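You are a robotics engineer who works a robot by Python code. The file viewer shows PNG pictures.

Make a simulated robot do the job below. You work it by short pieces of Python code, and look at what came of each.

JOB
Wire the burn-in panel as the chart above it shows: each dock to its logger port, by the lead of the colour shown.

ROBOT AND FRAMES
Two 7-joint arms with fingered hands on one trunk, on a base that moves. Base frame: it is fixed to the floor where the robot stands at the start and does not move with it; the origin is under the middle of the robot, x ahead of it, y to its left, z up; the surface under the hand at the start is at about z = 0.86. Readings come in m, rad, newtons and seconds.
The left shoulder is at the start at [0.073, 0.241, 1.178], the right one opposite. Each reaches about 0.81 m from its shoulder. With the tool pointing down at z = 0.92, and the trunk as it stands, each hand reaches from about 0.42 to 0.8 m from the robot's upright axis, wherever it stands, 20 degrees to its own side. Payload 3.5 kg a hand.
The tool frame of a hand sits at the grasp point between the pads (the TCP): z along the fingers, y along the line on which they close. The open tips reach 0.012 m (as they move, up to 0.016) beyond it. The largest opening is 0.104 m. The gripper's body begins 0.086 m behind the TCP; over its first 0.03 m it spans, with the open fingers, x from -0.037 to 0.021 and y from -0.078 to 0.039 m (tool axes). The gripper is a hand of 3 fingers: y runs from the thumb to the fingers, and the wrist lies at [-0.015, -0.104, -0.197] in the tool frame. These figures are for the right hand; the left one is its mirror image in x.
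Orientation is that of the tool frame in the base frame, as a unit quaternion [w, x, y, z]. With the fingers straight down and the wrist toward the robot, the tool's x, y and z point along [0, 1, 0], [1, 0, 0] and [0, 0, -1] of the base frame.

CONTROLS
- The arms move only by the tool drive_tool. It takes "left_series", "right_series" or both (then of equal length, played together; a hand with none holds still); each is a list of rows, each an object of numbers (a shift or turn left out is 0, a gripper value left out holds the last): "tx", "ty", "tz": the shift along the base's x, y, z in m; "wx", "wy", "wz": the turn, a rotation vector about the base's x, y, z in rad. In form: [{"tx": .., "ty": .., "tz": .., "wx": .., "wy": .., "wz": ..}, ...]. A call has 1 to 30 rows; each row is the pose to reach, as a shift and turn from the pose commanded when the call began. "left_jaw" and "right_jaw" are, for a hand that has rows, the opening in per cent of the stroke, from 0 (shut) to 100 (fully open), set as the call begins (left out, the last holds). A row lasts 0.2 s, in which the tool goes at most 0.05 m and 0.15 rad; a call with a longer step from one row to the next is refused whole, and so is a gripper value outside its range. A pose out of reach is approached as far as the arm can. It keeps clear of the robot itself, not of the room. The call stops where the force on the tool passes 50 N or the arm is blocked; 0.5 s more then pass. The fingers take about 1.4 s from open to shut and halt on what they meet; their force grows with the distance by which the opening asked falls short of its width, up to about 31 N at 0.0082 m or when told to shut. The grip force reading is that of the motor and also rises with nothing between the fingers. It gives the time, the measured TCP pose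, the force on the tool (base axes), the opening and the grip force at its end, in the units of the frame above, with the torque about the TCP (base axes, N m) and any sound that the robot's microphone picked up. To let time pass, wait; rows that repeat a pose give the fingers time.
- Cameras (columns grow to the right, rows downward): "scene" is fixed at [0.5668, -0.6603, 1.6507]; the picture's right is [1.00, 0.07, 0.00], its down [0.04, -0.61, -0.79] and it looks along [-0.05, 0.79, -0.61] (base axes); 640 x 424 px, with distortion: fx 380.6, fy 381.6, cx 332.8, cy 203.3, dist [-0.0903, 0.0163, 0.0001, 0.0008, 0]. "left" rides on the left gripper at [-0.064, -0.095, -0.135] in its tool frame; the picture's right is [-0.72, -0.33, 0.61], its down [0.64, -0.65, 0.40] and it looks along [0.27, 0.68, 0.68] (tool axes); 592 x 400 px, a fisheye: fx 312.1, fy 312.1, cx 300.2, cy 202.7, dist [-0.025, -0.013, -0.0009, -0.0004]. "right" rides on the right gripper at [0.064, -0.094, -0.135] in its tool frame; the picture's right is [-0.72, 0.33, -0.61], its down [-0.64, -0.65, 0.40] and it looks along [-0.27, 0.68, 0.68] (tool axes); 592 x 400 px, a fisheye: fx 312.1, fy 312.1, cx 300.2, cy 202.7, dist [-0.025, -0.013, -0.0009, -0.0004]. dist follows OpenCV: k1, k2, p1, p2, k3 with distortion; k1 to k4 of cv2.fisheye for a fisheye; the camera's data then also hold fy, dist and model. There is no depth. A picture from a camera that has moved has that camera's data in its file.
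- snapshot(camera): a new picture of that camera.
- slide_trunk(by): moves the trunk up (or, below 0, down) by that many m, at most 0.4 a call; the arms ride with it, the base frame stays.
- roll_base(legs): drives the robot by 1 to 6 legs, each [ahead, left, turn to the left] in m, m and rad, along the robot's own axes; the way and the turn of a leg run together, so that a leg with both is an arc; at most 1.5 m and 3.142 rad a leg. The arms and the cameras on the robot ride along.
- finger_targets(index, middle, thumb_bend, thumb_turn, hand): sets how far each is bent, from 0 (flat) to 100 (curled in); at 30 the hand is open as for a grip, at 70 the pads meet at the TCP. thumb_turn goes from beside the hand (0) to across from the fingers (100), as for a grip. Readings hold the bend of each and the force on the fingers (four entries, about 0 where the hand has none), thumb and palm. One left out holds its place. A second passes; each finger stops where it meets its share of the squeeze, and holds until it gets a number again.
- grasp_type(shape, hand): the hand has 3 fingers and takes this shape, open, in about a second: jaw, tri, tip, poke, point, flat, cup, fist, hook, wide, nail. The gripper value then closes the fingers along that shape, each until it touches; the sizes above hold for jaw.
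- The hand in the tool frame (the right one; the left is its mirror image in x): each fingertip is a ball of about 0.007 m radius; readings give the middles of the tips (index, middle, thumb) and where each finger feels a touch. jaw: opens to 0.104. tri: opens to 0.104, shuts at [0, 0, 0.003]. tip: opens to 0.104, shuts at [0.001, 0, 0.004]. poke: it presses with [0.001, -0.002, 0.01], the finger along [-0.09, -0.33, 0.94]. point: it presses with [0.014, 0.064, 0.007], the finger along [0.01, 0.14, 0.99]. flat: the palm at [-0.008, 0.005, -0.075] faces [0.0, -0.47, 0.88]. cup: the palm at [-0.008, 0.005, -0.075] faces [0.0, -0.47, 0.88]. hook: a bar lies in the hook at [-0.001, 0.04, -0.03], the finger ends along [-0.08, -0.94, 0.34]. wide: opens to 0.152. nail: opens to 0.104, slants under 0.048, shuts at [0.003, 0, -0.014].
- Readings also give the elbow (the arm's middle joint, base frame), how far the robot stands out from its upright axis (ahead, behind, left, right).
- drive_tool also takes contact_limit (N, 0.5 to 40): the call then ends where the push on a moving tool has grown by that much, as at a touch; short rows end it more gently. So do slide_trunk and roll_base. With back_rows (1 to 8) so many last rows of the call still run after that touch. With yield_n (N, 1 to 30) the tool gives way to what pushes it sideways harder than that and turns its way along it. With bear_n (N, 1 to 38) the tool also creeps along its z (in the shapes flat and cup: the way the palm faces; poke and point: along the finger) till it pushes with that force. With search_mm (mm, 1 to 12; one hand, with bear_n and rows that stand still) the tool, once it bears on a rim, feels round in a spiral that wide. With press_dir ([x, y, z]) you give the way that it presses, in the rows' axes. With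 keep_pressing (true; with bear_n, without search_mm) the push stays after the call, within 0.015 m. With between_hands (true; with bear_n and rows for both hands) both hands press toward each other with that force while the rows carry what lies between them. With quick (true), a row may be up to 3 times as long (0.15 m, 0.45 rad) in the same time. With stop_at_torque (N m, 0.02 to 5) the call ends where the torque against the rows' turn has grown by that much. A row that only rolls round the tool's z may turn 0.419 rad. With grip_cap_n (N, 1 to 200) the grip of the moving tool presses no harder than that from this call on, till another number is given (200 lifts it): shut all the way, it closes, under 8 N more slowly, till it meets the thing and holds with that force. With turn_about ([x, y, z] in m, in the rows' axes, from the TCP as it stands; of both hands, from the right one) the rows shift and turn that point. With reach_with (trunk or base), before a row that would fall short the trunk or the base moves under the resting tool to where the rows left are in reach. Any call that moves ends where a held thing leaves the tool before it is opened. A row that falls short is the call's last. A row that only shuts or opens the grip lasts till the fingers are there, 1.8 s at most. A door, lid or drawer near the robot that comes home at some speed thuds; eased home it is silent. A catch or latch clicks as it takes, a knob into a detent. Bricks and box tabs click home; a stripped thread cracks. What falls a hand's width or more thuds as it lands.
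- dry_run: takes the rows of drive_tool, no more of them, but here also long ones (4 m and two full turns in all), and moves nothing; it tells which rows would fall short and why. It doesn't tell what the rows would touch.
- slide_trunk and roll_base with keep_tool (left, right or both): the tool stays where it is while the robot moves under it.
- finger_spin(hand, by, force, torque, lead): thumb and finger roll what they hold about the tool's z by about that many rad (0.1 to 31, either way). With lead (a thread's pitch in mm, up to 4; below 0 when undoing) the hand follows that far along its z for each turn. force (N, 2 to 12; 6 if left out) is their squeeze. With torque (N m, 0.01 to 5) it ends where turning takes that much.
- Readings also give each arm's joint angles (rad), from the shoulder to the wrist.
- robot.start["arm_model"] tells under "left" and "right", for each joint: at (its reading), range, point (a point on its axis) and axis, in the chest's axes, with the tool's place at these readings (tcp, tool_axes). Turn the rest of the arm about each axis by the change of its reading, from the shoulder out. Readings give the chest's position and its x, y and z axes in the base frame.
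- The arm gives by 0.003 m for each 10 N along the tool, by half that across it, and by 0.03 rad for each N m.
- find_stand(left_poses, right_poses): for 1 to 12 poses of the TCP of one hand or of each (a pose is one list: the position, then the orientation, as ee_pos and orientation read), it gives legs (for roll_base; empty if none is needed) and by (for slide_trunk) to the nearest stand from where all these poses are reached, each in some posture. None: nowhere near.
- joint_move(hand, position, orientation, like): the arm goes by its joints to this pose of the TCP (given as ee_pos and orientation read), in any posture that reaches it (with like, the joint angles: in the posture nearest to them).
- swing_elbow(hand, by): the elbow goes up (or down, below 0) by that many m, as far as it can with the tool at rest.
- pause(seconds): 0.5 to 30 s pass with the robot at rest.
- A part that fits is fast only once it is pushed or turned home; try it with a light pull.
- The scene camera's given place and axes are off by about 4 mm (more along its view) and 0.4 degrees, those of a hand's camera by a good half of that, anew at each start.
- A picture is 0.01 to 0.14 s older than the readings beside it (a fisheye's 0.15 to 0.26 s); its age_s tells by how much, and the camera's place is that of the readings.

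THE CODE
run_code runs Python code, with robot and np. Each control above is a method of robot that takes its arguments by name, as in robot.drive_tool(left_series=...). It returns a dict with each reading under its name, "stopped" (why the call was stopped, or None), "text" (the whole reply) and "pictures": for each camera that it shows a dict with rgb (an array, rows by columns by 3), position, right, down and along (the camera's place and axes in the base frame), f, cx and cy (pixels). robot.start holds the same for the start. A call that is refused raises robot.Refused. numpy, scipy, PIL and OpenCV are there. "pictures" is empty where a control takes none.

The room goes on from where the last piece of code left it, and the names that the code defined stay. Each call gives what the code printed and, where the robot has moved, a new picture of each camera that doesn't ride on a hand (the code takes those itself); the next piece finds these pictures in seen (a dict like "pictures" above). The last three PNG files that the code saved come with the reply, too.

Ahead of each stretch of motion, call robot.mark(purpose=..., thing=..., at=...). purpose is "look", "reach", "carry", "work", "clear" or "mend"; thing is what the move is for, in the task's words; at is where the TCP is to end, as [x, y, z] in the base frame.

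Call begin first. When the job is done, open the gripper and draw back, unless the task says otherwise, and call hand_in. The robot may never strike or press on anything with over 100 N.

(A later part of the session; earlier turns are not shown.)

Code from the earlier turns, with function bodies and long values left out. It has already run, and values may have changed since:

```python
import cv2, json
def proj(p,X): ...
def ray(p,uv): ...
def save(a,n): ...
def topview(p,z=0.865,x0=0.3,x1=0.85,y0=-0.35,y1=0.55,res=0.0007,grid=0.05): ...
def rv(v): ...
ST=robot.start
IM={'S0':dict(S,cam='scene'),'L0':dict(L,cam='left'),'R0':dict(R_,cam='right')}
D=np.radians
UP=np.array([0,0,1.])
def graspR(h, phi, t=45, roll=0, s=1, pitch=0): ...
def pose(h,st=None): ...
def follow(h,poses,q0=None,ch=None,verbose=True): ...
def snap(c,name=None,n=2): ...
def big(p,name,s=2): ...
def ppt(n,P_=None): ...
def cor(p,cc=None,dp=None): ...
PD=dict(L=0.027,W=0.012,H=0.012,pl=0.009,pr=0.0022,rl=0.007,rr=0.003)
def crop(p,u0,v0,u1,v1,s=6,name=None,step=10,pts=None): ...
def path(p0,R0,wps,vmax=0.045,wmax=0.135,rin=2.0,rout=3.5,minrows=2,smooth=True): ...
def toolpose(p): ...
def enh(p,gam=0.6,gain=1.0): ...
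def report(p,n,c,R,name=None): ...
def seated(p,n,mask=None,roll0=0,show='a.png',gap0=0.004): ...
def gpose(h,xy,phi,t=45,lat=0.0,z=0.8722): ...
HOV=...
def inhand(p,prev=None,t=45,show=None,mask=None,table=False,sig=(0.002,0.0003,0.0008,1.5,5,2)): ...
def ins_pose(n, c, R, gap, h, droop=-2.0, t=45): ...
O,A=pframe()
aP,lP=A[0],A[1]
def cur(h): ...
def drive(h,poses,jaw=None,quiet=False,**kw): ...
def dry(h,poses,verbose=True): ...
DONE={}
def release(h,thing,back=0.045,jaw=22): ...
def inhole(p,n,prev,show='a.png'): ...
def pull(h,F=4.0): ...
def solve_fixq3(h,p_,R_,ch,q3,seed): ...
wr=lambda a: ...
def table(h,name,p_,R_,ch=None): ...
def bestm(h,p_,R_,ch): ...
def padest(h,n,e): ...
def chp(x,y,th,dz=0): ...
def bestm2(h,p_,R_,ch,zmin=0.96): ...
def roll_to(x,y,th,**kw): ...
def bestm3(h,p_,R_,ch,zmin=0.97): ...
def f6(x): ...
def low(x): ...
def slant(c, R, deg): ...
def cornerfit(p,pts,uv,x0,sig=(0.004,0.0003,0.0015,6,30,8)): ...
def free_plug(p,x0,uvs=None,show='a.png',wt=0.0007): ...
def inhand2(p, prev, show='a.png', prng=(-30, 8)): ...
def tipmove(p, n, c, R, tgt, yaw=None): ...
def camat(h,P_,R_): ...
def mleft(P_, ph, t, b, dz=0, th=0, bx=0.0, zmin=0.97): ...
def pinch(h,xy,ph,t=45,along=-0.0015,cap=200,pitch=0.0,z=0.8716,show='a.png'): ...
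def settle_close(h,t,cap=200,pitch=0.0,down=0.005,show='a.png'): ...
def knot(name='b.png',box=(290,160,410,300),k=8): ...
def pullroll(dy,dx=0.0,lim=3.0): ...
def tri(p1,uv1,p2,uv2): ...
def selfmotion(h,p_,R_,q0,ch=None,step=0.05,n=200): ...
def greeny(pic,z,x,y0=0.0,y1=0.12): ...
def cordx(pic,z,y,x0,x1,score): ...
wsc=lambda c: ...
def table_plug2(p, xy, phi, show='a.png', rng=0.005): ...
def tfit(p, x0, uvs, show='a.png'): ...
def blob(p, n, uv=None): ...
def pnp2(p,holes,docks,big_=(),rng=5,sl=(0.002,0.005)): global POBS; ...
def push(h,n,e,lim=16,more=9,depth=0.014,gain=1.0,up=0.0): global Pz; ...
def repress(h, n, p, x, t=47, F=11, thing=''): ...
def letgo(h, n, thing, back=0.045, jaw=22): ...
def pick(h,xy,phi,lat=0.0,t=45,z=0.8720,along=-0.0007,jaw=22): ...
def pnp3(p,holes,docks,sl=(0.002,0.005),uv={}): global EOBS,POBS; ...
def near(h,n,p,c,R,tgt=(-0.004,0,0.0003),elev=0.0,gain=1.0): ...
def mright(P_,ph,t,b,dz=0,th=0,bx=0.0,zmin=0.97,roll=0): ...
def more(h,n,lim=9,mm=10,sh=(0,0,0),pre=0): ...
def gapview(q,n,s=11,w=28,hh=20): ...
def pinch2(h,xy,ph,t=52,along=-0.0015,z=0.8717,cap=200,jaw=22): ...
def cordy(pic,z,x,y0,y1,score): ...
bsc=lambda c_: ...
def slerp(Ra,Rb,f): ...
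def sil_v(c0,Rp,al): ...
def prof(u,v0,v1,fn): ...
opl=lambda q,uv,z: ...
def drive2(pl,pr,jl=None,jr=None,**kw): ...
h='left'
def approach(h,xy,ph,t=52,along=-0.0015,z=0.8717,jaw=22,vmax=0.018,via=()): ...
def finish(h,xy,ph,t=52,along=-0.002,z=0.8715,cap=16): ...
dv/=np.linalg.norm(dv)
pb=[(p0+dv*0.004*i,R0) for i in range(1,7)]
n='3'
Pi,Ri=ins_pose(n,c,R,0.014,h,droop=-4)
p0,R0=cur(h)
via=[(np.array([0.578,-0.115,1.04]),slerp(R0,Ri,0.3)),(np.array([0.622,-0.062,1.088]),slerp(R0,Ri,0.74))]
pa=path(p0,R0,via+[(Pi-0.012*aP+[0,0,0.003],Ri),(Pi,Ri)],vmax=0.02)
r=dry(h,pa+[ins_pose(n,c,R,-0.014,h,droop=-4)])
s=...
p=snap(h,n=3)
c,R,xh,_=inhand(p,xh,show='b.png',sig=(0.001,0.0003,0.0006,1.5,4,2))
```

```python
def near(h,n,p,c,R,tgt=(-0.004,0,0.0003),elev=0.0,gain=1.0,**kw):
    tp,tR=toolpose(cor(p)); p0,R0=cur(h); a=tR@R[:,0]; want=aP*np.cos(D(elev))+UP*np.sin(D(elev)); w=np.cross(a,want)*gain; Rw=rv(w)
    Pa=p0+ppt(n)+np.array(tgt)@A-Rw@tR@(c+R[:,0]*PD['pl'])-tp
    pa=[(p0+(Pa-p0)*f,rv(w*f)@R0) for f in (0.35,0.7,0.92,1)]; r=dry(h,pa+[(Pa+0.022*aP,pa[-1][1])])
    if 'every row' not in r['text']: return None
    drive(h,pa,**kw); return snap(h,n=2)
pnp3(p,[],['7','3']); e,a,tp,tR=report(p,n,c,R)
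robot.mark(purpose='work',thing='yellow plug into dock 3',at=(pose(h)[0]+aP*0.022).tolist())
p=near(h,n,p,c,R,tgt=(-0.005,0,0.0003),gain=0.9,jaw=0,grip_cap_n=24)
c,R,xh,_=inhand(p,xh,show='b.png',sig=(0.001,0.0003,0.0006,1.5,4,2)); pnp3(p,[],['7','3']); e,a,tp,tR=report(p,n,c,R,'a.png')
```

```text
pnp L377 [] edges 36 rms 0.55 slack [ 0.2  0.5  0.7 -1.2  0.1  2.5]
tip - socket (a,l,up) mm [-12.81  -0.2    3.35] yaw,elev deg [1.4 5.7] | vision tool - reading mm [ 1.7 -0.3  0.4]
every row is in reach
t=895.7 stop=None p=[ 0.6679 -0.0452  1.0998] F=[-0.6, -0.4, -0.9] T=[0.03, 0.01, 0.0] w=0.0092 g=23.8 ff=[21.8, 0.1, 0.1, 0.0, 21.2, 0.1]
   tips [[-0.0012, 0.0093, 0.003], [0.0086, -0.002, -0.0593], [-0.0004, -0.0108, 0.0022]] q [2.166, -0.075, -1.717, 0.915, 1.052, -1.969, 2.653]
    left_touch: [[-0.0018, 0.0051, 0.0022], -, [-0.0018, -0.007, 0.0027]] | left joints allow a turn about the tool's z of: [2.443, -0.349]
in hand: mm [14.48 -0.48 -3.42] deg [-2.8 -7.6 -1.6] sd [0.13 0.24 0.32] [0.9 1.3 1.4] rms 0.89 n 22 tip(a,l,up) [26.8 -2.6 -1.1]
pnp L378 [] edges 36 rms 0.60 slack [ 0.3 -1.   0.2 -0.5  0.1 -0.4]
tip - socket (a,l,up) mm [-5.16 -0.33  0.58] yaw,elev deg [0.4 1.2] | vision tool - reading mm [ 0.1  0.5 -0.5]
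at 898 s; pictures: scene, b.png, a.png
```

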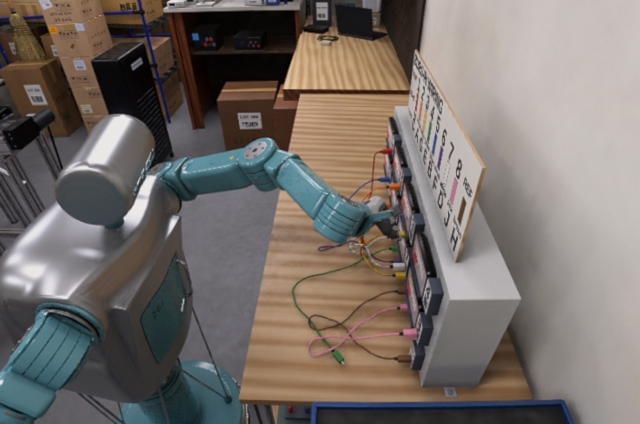

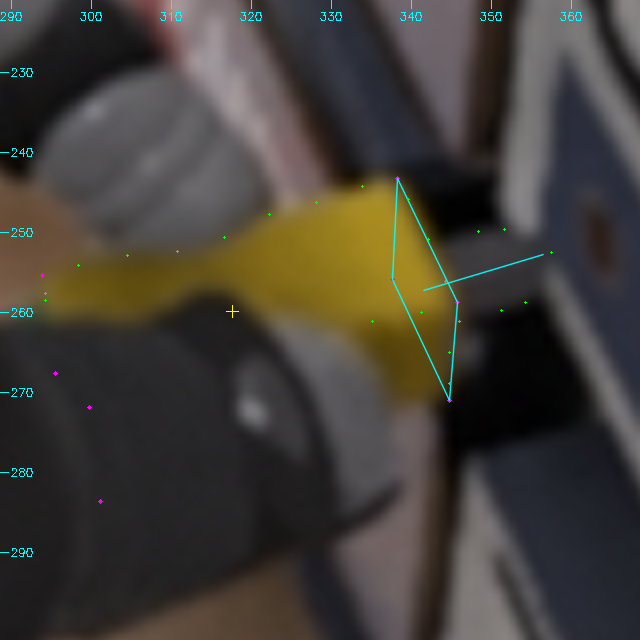

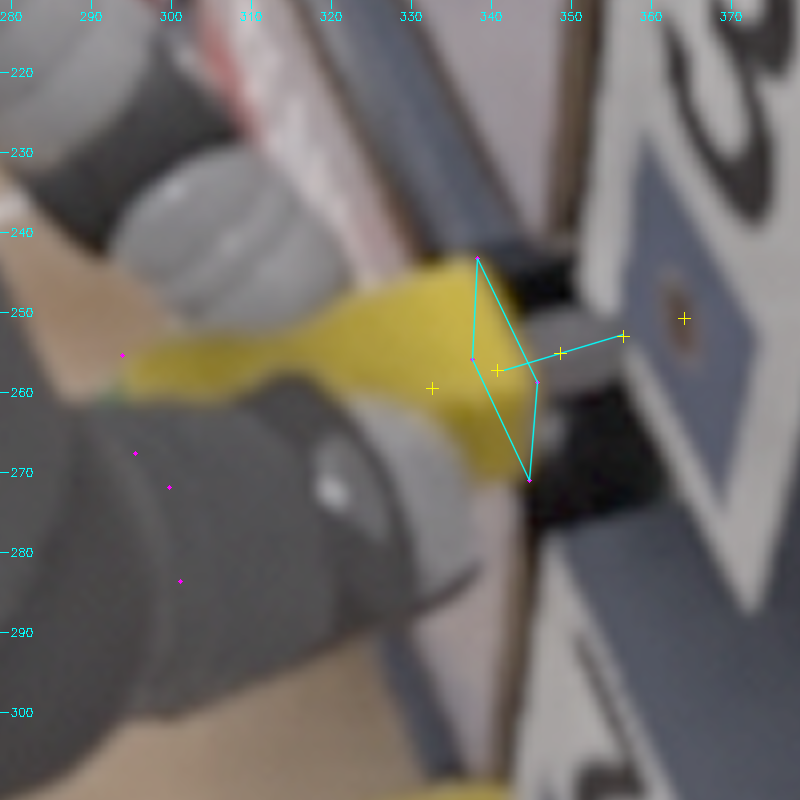

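```python
ok,d=push(h,n,e,lim=8,gain=0.7)
p=snap(h); pnp3(p,[],['7','3']); c,R,xh,a,gap=inhole(p,n,xh)
```

```text
t=903.0 stop=stopped in row 9 (left hand): the force on the tool changed by as much as was asked; the commanded pose now lies on the row's line, as far along as the tool got p=[ 0.6775 -0.0435  1.1008] F=[-3.7, 2.1, -0.8] T=[0.03, -0.03, 0.01] w=0.0084 g=23.4 ff=[22.9, 0.1, 0.0, 0.0, 21.0, 0.0]
   tips [[-0.0011, 0.0095, 0.0041], [0.0086, -0.002, -0.0593], [0.0015, -0.0109, 0.0015]] q [2.155, -0.113, -1.721, 0.812, 1.033, -1.936, 2.592]
    left_touch: [[-0.0003, 0.0068, 0.0036], -, [0.0005, -0.0059, 0.0022]] | left joints allow a turn about the tool's z of: [2.443, -0.349] | stopped in row 9 (left hand): the force on the tool changed by as much as was asked; the commanded pose now lies on the row's line, as far along as the tool got
depth,l,up mm [4.5 0.9 1.4] pad [-20.6   1.3   3.9] [-3.6  2.3 -0.8] no snap
F [-3.6  2.3 -0.8] M at mouth [ 0.013 -0.072 -0.037]
pnp L379 [] edges 36 rms 0.59 slack [ 0.2  0.7  0.9 -0.1 -0.4  0.1]
in hole: gap 5.5 mm, at mouth [0.2 0.2] yaw,elev [-1.3  1.2] in hand [14.5 -0.2 -3.2] [-4.6 -8.1 -1.9] rms 0.81
at 903 s; pictures: scene, a.png
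```

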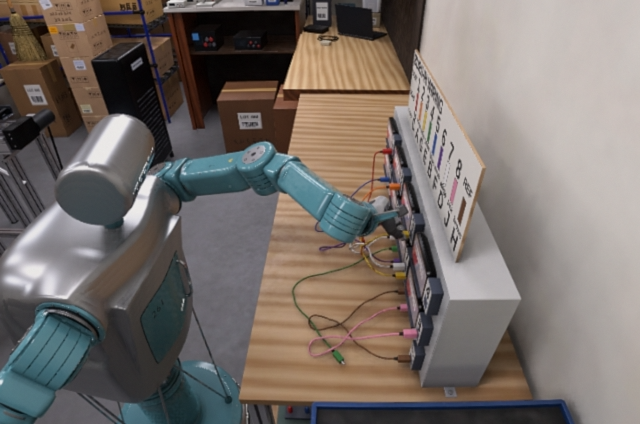

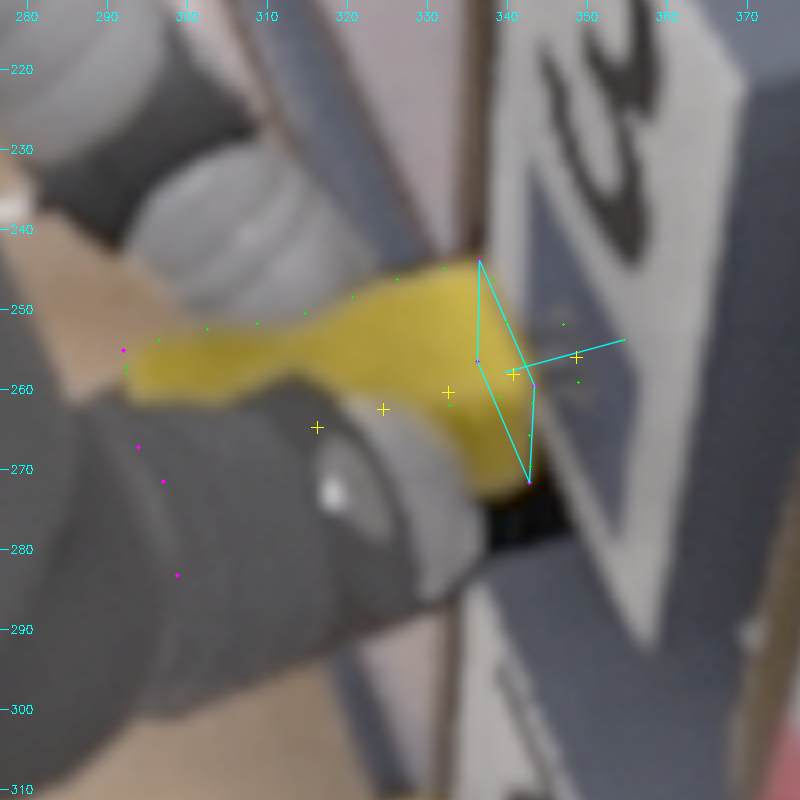

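```python
ok,d=more(h,n,lim=13,mm=14,sh=(0,0,-0.001),pre=1)
p=snap(h); pnp3(p,[],['7','3']); c,R,xh,a,gap=inhole(p,n,xh)
```

```text
t=905.3 stop=stopped in row 9 (left hand): the force on the tool changed by as much as was asked; the commanded pose now lies on the row's line, as far along as the tool got p=[ 0.6804 -0.0435  1.1004] F=[-4.4, 1.8, 0.3] T=[0.03, 0.02, 0.01] w=0.0082 g=24.6 ff=[23.0, 0.0, 0.1, 0.0, 22.4, 0.0]
   tips [[-0.0011, 0.0095, 0.0041], [0.0086, -0.002, -0.0593], [0.0015, -0.0109, 0.0015]] q [2.149, -0.131, -1.721, 0.764, 1.023, -1.923, 2.566]
    left_touch: [[-0.0002, 0.0073, 0.0035], -, [0.0008, -0.0059, 0.0031]] | left joints allow a turn about the tool's z of: [2.443, -0.175] | stopped in row 9 (left hand): the force on the tool changed by as much as was asked; the commanded pose now lies on the row's line, as far along as the tool got
depth,l,up mm [7.4 0.7 1. ] pad [-17.7   1.2   3.3] [-4.3  2.1  0.3] no snap
F [-4.3  2.1  0.3] M at mouth [ 0.019 -0.001 -0.025]
pnp L380 [] edges 36 rms 0.65 slack [-0.7  0.4  0.1 -1.5 -1.2 -0.5]
in hole: gap 2.6 mm, at mouth [0.1 0.1] yaw,elev [-2.7  1.6] in hand [13.6 -0.3 -3.4] [-6.2 -8.8 -0.5] rms 0.86
at 905 s; pictures: scene, a.png
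```

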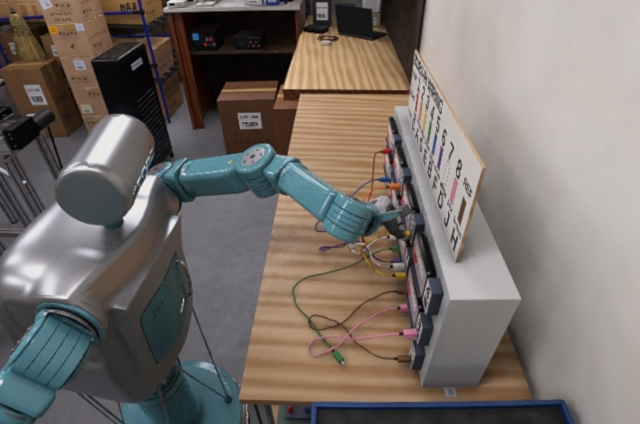

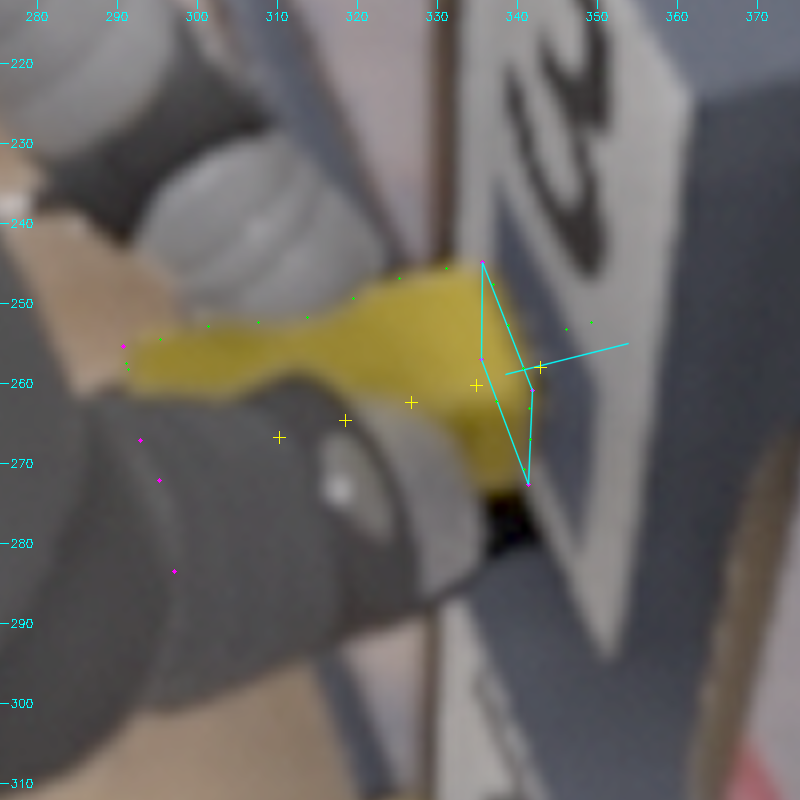

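```python
ok,d=more(h,n,lim=13,mm=14,sh=(0,-0.0008,0),pre=1)
p=snap(h); pnp3(p,[],['7','3']); c,R,xh,a,gap=inhole(p,n,xh)
```

```text
t=907.5 stop=stopped in row 8 (left hand): the force on the tool changed by as much as was asked; the commanded pose now lies on the row's line, as far along as the tool got p=[ 0.6847 -0.0444  1.1008] F=[-7.3, 0.4, 2.1] T=[0.03, 0.04, 0.03] w=0.0085 g=23.7 ff=[23.7, 0.0, 0.0, 0.0, 23.0, 0.0]
   tips [[-0.0002, 0.0108, 0.0039], [0.0086, -0.002, -0.0593], [0.0024, -0.01, 0.0026]] q [2.143, -0.15, -1.716, 0.721, 1.014, -1.913, 2.553]
    left_touch: [[0.0008, 0.0074, 0.0043], -, [0.0011, -0.0064, 0.0021]] | left joints allow a turn about the tool's z of: [2.443, -0.175] | heard: snap | stopped in row 8 (left hand): the force on the tool changed by as much as was asked; the commanded pose now lies on the row's line, as far along as the tool got
depth,l,up mm [11.7 -0.4  1.4] pad [-13.9   0.6   3.1] [-7.3  0.8  2.1] SNAP
F [-7.3  0.8  2.1] M at mouth [0.027 0.025 0.017]
pnp L381 [] edges 34 rms 0.57 slack [-0.2  0.9  1.1 -0.2 -1.3 -0.2]
in hole: gap 0.9 mm, at mouth [ 0.  -0.2] yaw,elev [ 0.8 -0.7] in hand [13.4 -0.4 -2.7] [-3.  -6.2 -0.8] rms 0.92
at 907 s; pictures: scene, a.png
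```

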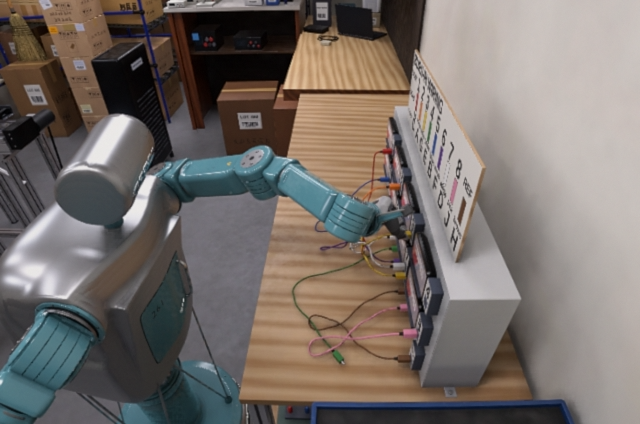

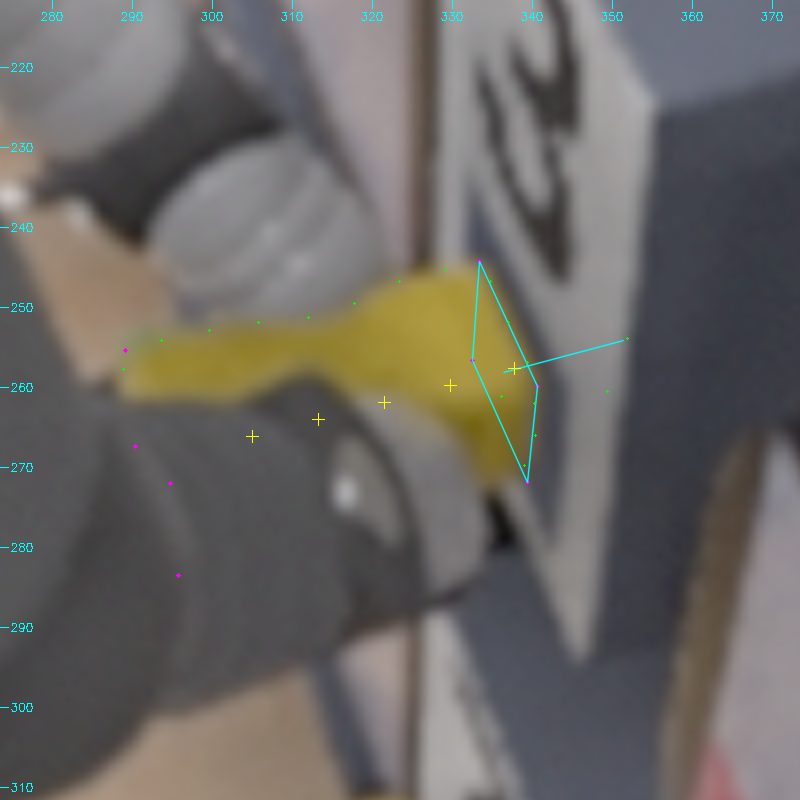

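```python
f=pull(h,2.5)
p=snap(h); pnp3(p,[],['7','3']); x0=xh.copy(); x0[0]+=0.0015; c,R,xh,a,gap=inhole(p,n,x0,show='c.png')
if gap<0.002:
    release(h,'yellow plug'); p=snap(h,n=3); pnp3(p,[],['7','3']); x,b=seated(p,n,HOV[h],0,gap0=0.001,show='a.png'); big(p,'b.png'); DONE['3']=x
```

```text
pull: cmd 4.9 mm, moved 2.2 mm, force along 2.7 N [2.7 0.1 2.5] None []
pnp L382 [] edges 31 rms 0.63 slack [ 1.5 -0.4 -0.   0.1  0.3 -0.2]
in hole: gap 1.2 mm, at mouth [-0. -0.] yaw,elev [2.2 0.6] in hand [13.7 -0.2 -2.8] [-1.1 -7.2  0.3] rms 0.94
t=910.3 stop=None p=[ 0.6544 -0.0486  1.1339] F=[-0.4, 0.5, 1.2] T=[0.02, 0.03, -0.02] w=0.0228 g=0.1 ff=[0.0, 0.0, 0.0, 0.0, 0.0, 0.0]
   tips [[-0.0002, 0.0176, 0.0041], [0.0096, -0.0036, -0.0477], [0.0002, -0.0205, 0.0034]] q [2.227, -0.089, -1.686, 0.894, 1.077, -2.014, 2.608]
    left joints allow a turn about the tool's z of: [2.443, -0.349]
pnp L383 [] edges 33 rms 0.57 slack [-0.6  0.5  1.2 -0.7  0.7 -0. ]
seated 3 gap,l,up mm [ 1.88 -0.35 -0.07] deg [1.5 0.2 2.9] sd [0.25 0.22 0.35] [1.1 1.8 1. ] rms 0.81
at 910 s; pictures: scene, c.png, a.png, b.png
```

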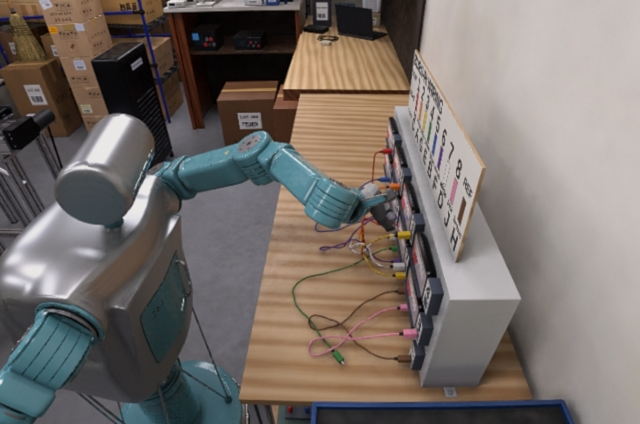

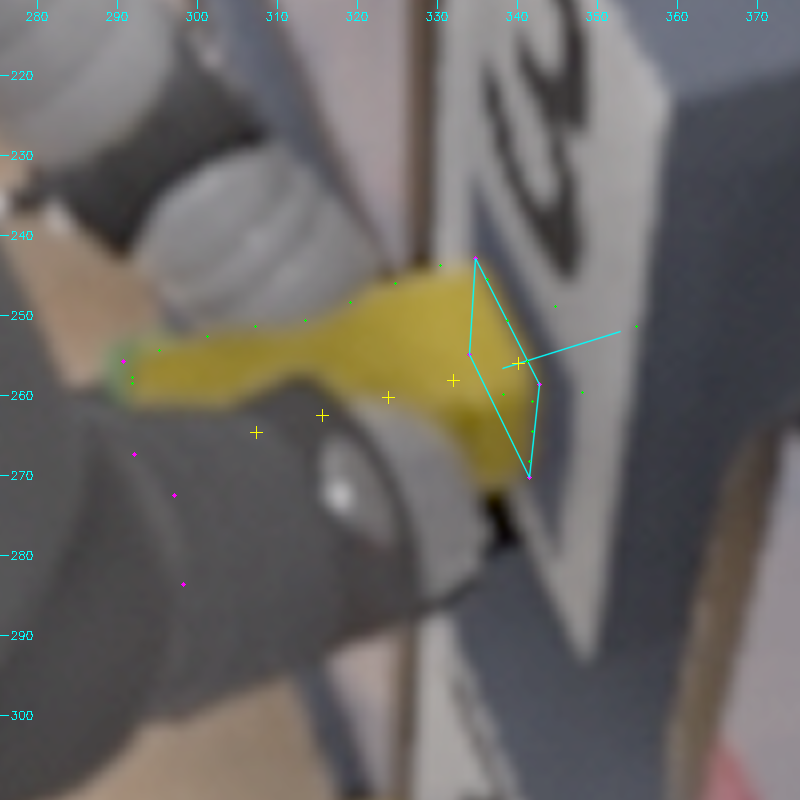

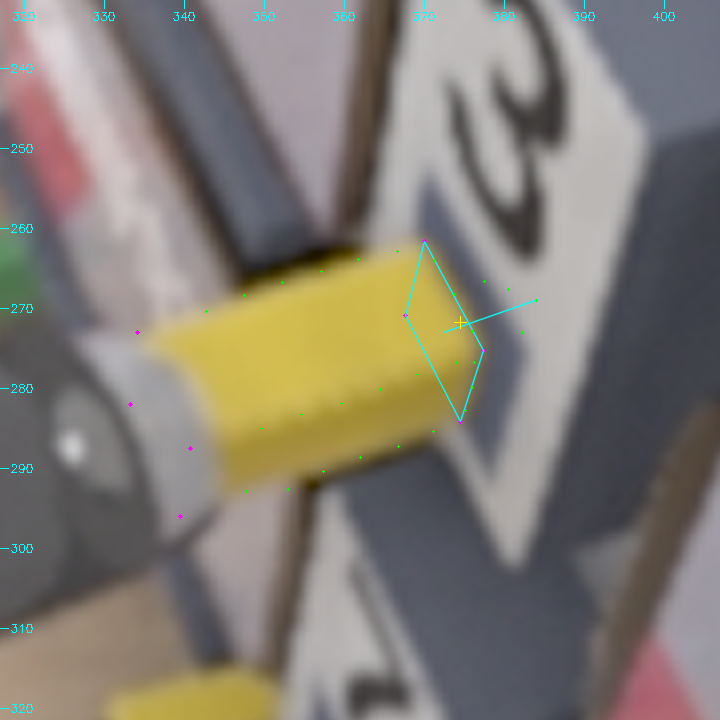

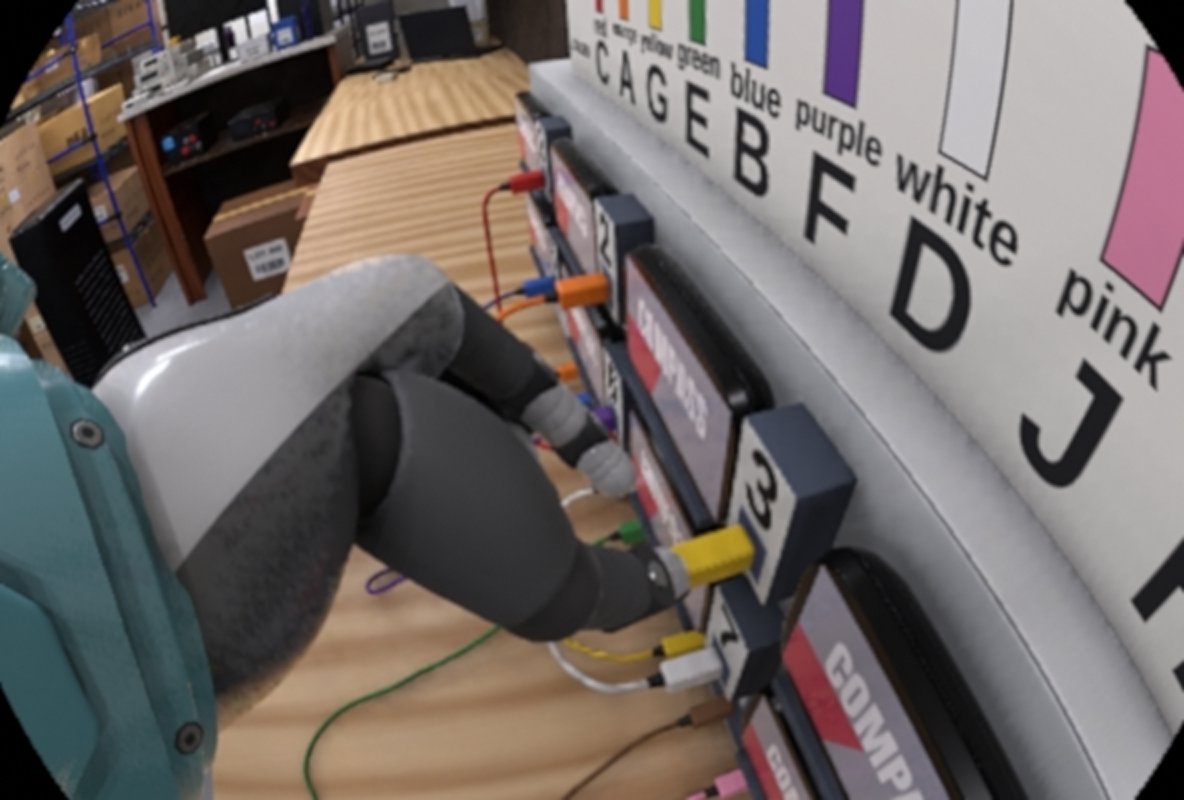

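```python
s=snap('scene',n=12); sc=cor(s)
def rearview(names,s_=22,half=11):
    out=[]
    for nn in names:
        u=proj(sc,ppt(nn)-0.014*aP); pts=[proj(sc,ppt(nn)+A.T@np.array([al,i*0.006,0.006])) for al in (-0.001,-0.0277) for i in(-1,1)]
        b=crop(s,u[0]-half,u[1]-6,u[0]+half,u[1]+6,s=s_,step=100,pts=pts)[:12*s_-2,:2*half*s_-2].copy(); cv2.putText(b,nn,(5,25),0,0.8,(0,255,255),2); out.append(b)
    return out
o=rearview(['1','2','3','5','6','7','8','G']); save(np.vstack([np.hstack(o[i:i+2]) for i in range(0,8,2)]),'a.png')
save(topview(sc,x0=0.38,x1=0.75,y0=-0.32,y1=0.25,res=0.00045),'b.png')
pr=snap('right',n=8); crop(pr,0,140,120,280,s=8,name='c.png')
```

```text
at 910 s; pictures: a.png, b.png, c.png
```

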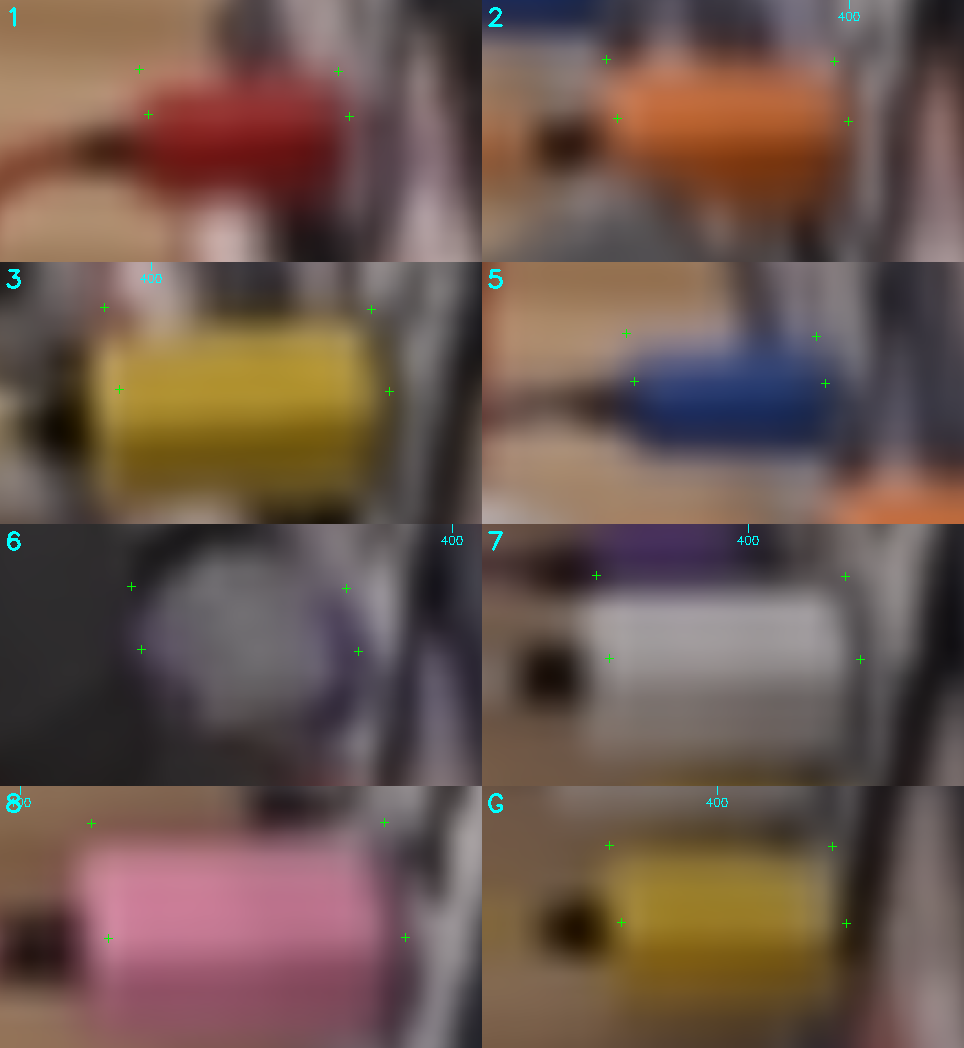

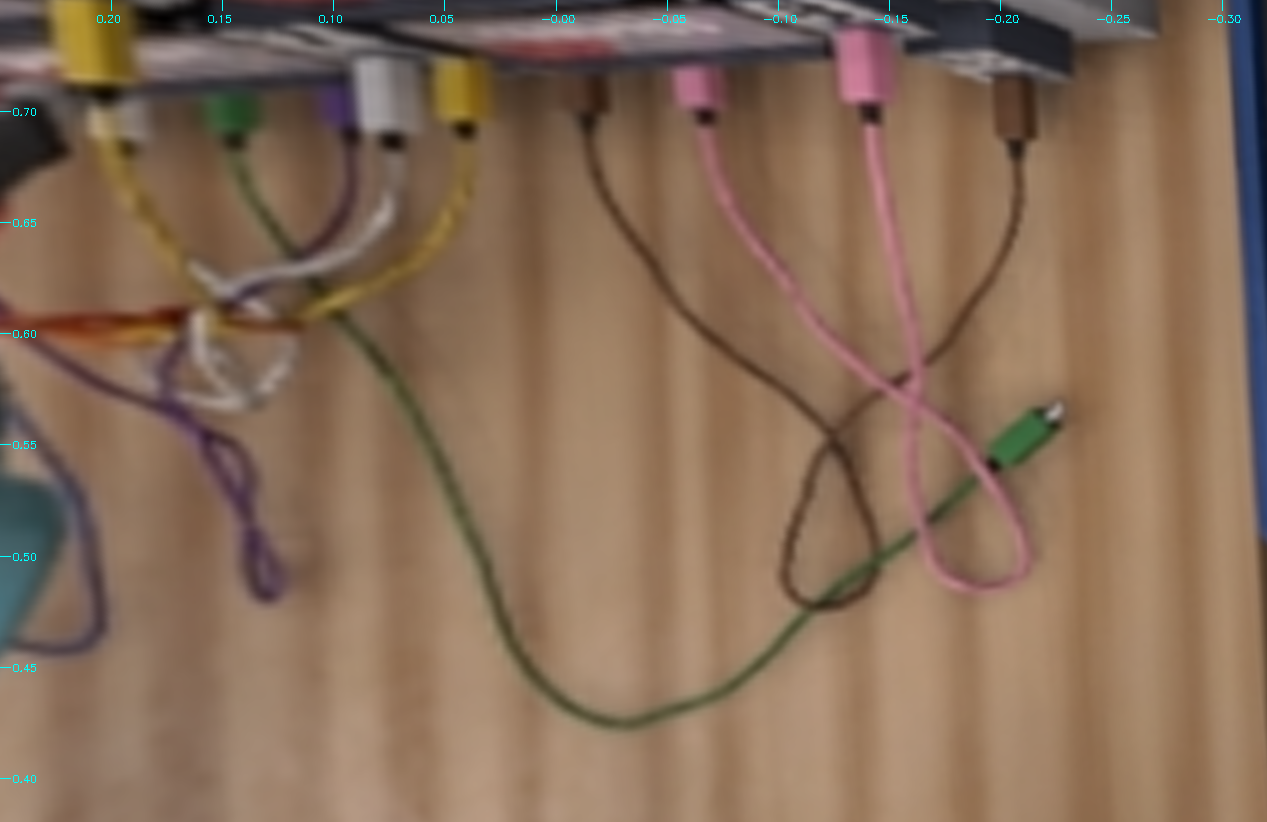

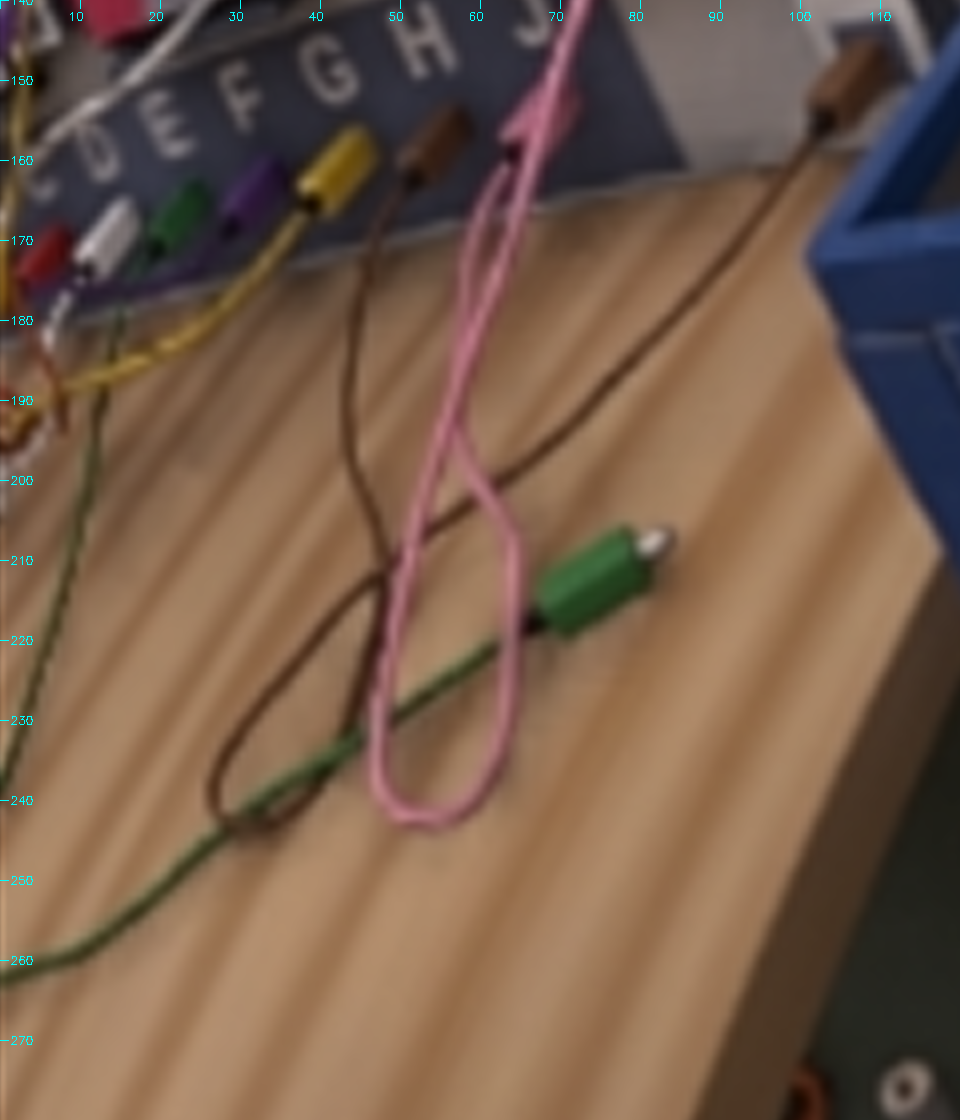

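```python
names=[k for k in IM if k.startswith('L')][-22:]; print([(k,np.round(IM[k]['st']['left_ee_pos'],3).tolist()) for k in names])
crop(s,295,295,415,372,s=10,name='a.png')
```

```text
[('L350', [0.503, -0.101, 0.915]), ('L353', [0.503, -0.131, 0.915]), ('L354', [0.663, -0.046, 0.998]), ('L356', [0.669, -0.044, 1.0]), ('L357', [0.678, -0.044, 0.997]), ('L358', [0.686, -0.044, 1.0]), ('L359', [0.683, -0.044, 0.998]), ('L361', [0.65, -0.048, 1.029]), ('L363', [0.476, -0.03, 0.913]), ('L365', [0.465, -0.047, 0.877]), ('L366', [0.465, -0.046, 0.872]), ('L367', [0.524, -0.143, 0.976]), ('L371', [0.523, -0.152, 0.98]), ('L373', [0.522, -0.168, 0.988]), ('L375', [0.658, -0.046, 1.1]), ('L377', [0.658, -0.046, 1.1]), ('L378', [0.668, -0.045, 1.1]), ('L379', [0.678, -0.044, 1.101]), ('L380', [0.68, -0.044, 1.1]), ('L381', [0.685, -0.044, 1.101]), ('L382', [0.682, -0.045, 1.1]), ('L383', [0.654, -0.049, 1.134])]
at 910 s; pictures: a.png
```

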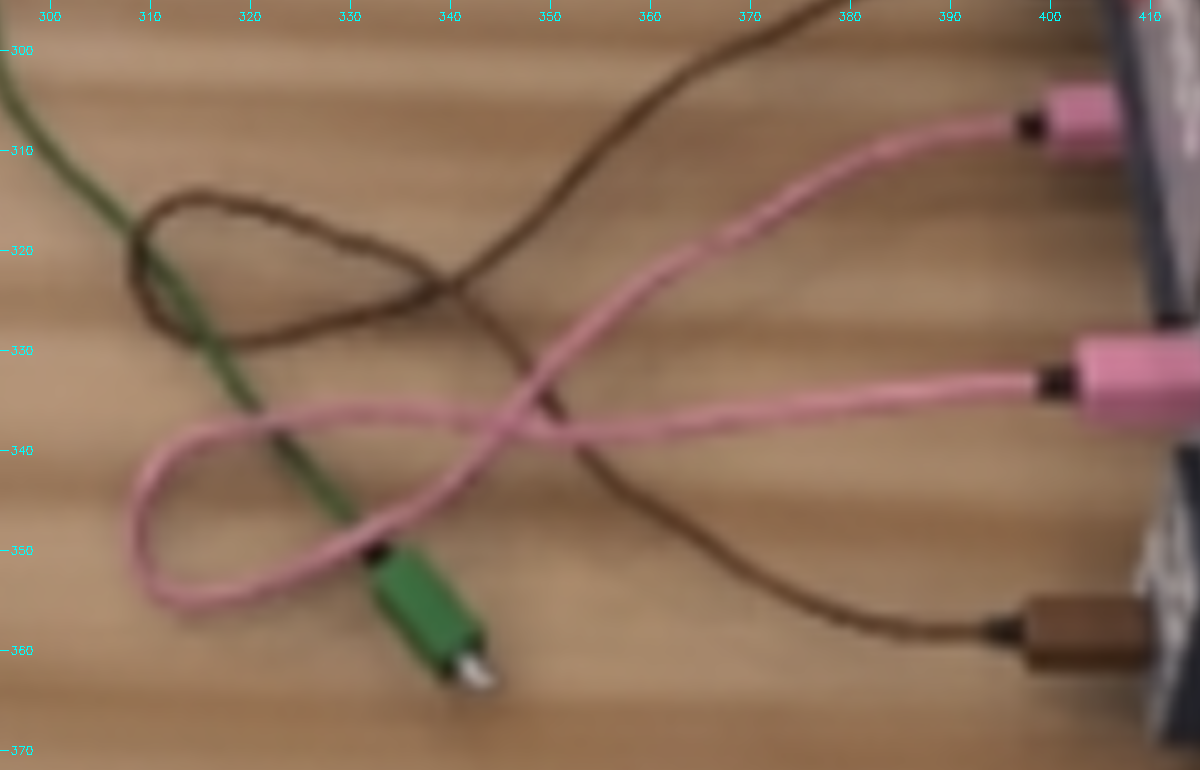

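```python
from scipy.interpolate import splprep,splev
def dense(pts,n=400):
    t,u=splprep(np.array(pts,float).T,s=0,k=3); return np.array(splev(np.linspace(0,1,n),t)).T
L3=cor(IM['L363'])
pinkS=[(398,333),(385,334.3),(370,336.3),(355,338.3),(345,337.5),(332,336),(321,337.5),(312,340),(308.7,347),(310,353),(315,355.3),(325,352),(334,347),(342,341.5),(350,331.5),(360,323),(372,316),(384,310),(396,307.5)]
pinkL=np.array([(612,58),(650,85),(680,140),(697,200),(705,265),(722,330),(748,382),(768,410),(785,414),(791,400),(778,375),(745,355),(710,338),(665,327),(610,318),(550,303),(480,277),(430,252),(398,233)])/2
def tricurve(P1,c1,P2,c2,n=40):
    d1=dense(c1,n); d2=dense(c2,600); r1=ray(P1,d1); r2=ray(P2,d2); o1=P1['position']; o2=P2['position']; out=[]
    for i,a in enumerate(r1):
        nn=np.cross(a,r2); nn/=np.linalg.norm(nn,axis=1)[:,None]; dist=np.abs(nn@(o2-o1)); pen=dist+0.02*np.abs(np.arange(600)/599-i/(n-1))
        j=pen.argmin(); t=np.linalg.lstsq(np.c_[a,-r2[j]],o2-o1,rcond=None)[0]; out.append(np.r_[(o1+a*t[0]+o2+r2[j]*t[1])/2,dist[j]])
    return np.array(out)
pk=tricurve(sc,pinkS,L3,pinkL,36); print(pk.round(3))
a_=opl(sc,(340.8,360.6),0.867) ; b_=opl(sc,(334,351.7),0.867); gxy=((a_+b_)/2)[:2]; gph=np.degrees(np.arctan2(*(a_-b_)[1::-1])); print(gxy,gph)
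xg=table_plug2(IM['L353'],gxy,gph,show='a.png',rng=0.004)
```

```text
[[ 0.672 -0.228  0.995  0.   ]
 [ 0.661 -0.229  0.993  0.   ]
 [ 0.65  -0.228  0.989  0.   ]
 [ 0.639 -0.227  0.985  0.   ]
 [ 0.628 -0.226  0.978  0.   ]
 [ 0.617 -0.223  0.97   0.   ]
 [ 0.606 -0.22   0.961  0.   ]
 [ 0.595 -0.216  0.951  0.   ]
 [ 0.583 -0.21   0.94   0.   ]
 [ 0.571 -0.202  0.928  0.   ]
 [ 0.558 -0.193  0.916  0.   ]
 [ 0.545 -0.184  0.904  0.   ]
 [ 0.532 -0.179  0.894  0.   ]
 [ 0.518 -0.177  0.885  0.   ]
 [ 0.504 -0.175  0.877  0.   ]
 [ 0.492 -0.176  0.869  0.   ]
 [ 0.486 -0.186  0.864  0.   ]
 [ 0.486 -0.198  0.858  0.   ]
 [ 0.497 -0.212  0.866  0.   ]
 [ 0.51  -0.212  0.868  0.   ]
 [ 0.522 -0.207  0.87   0.   ]
 [ 0.533 -0.201  0.873  0.   ]
 [ 0.544 -0.194  0.875  0.   ]
 [ 0.555 -0.186  0.875  0.   ]
 [ 0.564 -0.176  0.876  0.   ]
 [ 0.572 -0.164  0.878  0.   ]
 [ 0.58  -0.153  0.88   0.   ]
 [ 0.589 -0.142  0.882  0.   ]
 [ 0.6   -0.133  0.883  0.   ]
 [ 0.611 -0.125  0.885  0.   ]
 [ 0.623 -0.117  0.887  0.   ]
 [ 0.635 -0.11   0.889  0.   ]
 [ 0.647 -0.104  0.892  0.   ]
 [ 0.66  -0.098  0.895  0.   ]
 [ 0.673 -0.094  0.897  0.   ]
 [ 0.686 -0.093  0.898  0.002]]
[ 0.5526 -0.2116] -51.62619500906145
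[(-30, 0.74), (-15, 0.74), (0, 0.76), (15, 0.74), (30, 0.73), (45, 0.73)]
plug centre [ 0.5541 -0.2114] phi,roll,pitch [-48.8  -2.   -0.2] rms 1.06 n 40
at 910 s; pictures: a.png
```

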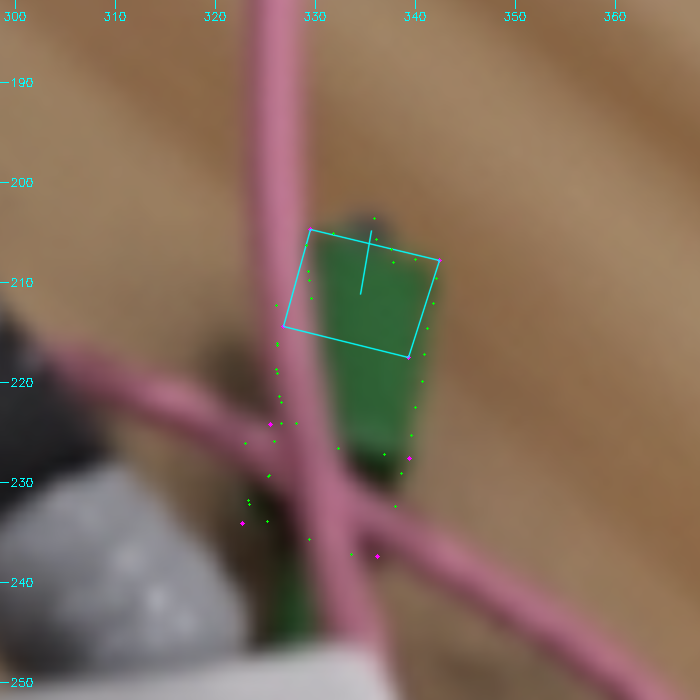

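```python
prc=cor(pr)
def tri2(P1,u1,P2,u2):
    a=ray(P1,u1); b=ray(P2,u2); t=np.linalg.lstsq(np.c_[a,-b],P2['position']-P1['position'],rcond=None)[0]; X1=P1['position']+a*t[0]; X2=P2['position']+b*t[1]; return (X1+X2)/2,np.linalg.norm(X1-X2)
X,dd=tri2(sc,(311.5,403),prc,(101.5,172)); print('cart corner',X,dd)
print('cart far corner',opl(prc,(572,141),X[2]),'mid',opl(prc,(300,147),X[2]))
for bb in (-0.1435,-0.25,-0.3,-0.33,-0.36):
    print(bb,'pick',mleft([0.553,-0.211,0.872],-50,52,bb),'\n     swing',mleft([0.45,-0.26,0.885],-90,52,bb),'\n     lift',mleft([0.52,-0.24,1.02],-65,50,bb),'\n     dock',mleft([0.672,-0.225,1.1],8,40,bb))
```

```text
cart corner [ 0.5141 -0.367   0.9727] 0.0012787273433751685
cart far corner [ 0.5576 -1.0326  0.9727] mid [ 0.5299 -0.6163  0.9727]
-0.1435 pick 0.26 [ 2.03 -0.02 -2.2   1.91 -2.6   1.37  0.22] el [ 0.4  -0.07  1.15] 
     swing -0.04 [ 1.42  0.38 -1.6   2.15 -2.9   1.07 -0.82] el [ 0.37 -0.18  0.99] 
     lift 0.46 [ 2.3   0.17 -1.9   2.06 -2.33  1.19 -0.19] el [ 0.37 -0.12  1.24] 
     dock None
-0.25 pick 0.07 [ 2.24  0.13 -2.5   2.16 -2.76  1.25  0.48] el [ 0.38 -0.01  1.21] 
     swing -0.01 [ 1.41  0.78 -1.6   2.34 -2.87  0.87 -0.89] el [ 0.32 -0.18  1.01] 
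     lift 0.21 [ 1.37  0.47 -1.    2.31 -2.63  1.66 -1.02] el [ 0.36 -0.11  1.  ] 
     dock -0.01 [ 2.11 -0.41 -1.6   0.44 -2.24  1.93 -0.59] el [0.35 0.16 1.18]
-0.3 pick -0.04 [ 2.19  0.37 -2.5   2.24 -2.9   1.25  0.34] el [ 0.38 -0.03  1.19] 
     swing 0.13 [ 1.14  0.96 -1.3   2.38 -2.72  0.79 -1.18] el [ 0.26 -0.17  0.99] 
     lift 0.13 [ 1.4   0.7  -1.    2.38 -2.51  1.53 -1.  ] el [ 0.34 -0.12  1.02] 
     dock 0.17 [ 2.38 -0.23 -2.2   0.86 -1.53  1.73 -0.37] el [0.35 0.15 1.25]
-0.33 pick -0.12 [ 2.17  0.53 -2.5   2.27 -2.98  1.22  0.25] el [ 0.36 -0.05  1.18] 
     swing 0.12 [ 1.14  1.08 -1.3   2.39 -2.67  0.68 -1.22] el [ 0.24 -0.16  1.01] 
     lift 0.11 [ 1.41  0.84 -1.    2.41 -2.45  1.43 -1.01] el [ 0.31 -0.12  1.03] 
     dock 0.28 [ 2.42 -0.12 -2.2   1.01 -1.54  1.7  -0.33] el [0.35 0.15 1.26]
-0.36 pick -0.18 [ 1.66  0.93 -1.9   2.29 -3.04  1.21 -0.32] el [ 0.3  -0.11  1.06] 
     swing 0.12 [ 1.41  1.2  -1.6   2.39 -2.72  0.52 -1.1 ] el [ 0.23 -0.15  1.05] 
     lift 0.09 [ 1.42  0.97 -1.    2.42 -2.39  1.32 -1.03] el [ 0.28 -0.12  1.05] 
     dock 0.32 [ 2.44 -0.03 -2.2   1.12 -1.57  1.68 -0.31] el [0.35 0.15 1.27]
at 910 s; pictures: none, as the robot has not moved
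```

```python
gxy=np.array([0.5535,-0.2115]); gph=-50.5
G,Rg=gpose(h,gxy,gph,52); fv=np.array([np.cos(D(gph)),np.sin(D(gph)),0]); lv=np.array([-fv[1],fv[0],0])
p0,R0=cur(h)
Ha=G+0.014*fv-0.017*lv
wp=[(np.array([0.605,-0.075,1.125]),slerp(R0,Rg,0.3)),(np.array([0.565,-0.17,1.05]),slerp(R0,Rg,0.85)),(Ha+[0,0,0.095],Rg)]
pa=path(p0,R0,wp,vmax=0.03); print(len(pa))
sw=[(np.array([0.57,-0.235,0.882]),graspR(h,-55,52)),(np.array([0.55,-0.265,0.884]),graspR(h,-75,52)),(np.array([0.49,-0.275,0.884]),graspR(h,-98,52)),(np.array([0.43,-0.258,0.886]),graspR(h,-108,52)),(np.array([0.44,-0.255,0.95]),graspR(h,-100,52)),(np.array([0.52,-0.24,1.03]),graspR(h,-70,50))]
for P_,R_ in sw: print(P_,mleft(P_,np.degrees(np.arctan2(R_[1,2],R_[0,2])),52,-0.1435))
r=dry(h,pa[3::3]+[pa[-1],(Ha+[0,0,0.03],Rg),(G,Rg)]+path(G,Rg,sw,vmax=0.03))
```

```text
14
[ 0.57  -0.235  0.882] 0.25 [ 2.06 -0.04 -2.2   1.82 -2.61  1.23  0.15] el [ 0.4  -0.06  1.16]
[ 0.55  -0.265  0.884] 0.03 [ 2.05  0.06 -2.2   1.84 -2.83  0.93  0.02] el [ 0.4  -0.09  1.16]
[ 0.49  -0.275  0.884] 0.16 [ 1.49  0.37 -1.6   1.92 -2.71  0.75 -1.02] el [ 0.38 -0.18  1.01]
[ 0.43  -0.258  0.886] 0.24 [ 1.46  0.48 -1.6   2.09 -2.62  0.69 -1.17] el [ 0.37 -0.21  1.01]
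[ 0.44  -0.255  0.95 ] 0.32 [ 1.37  0.42 -1.3   2.19 -2.55  1.04 -1.23] el [ 0.36 -0.2   0.99]
[ 0.52 -0.24  1.03] 0.44 [ 2.3   0.24 -1.9   2.08 -2.39  1.09 -0.24] el [ 0.37 -0.14  1.24]
every row is in reach
at 910 s; pictures: scene
```

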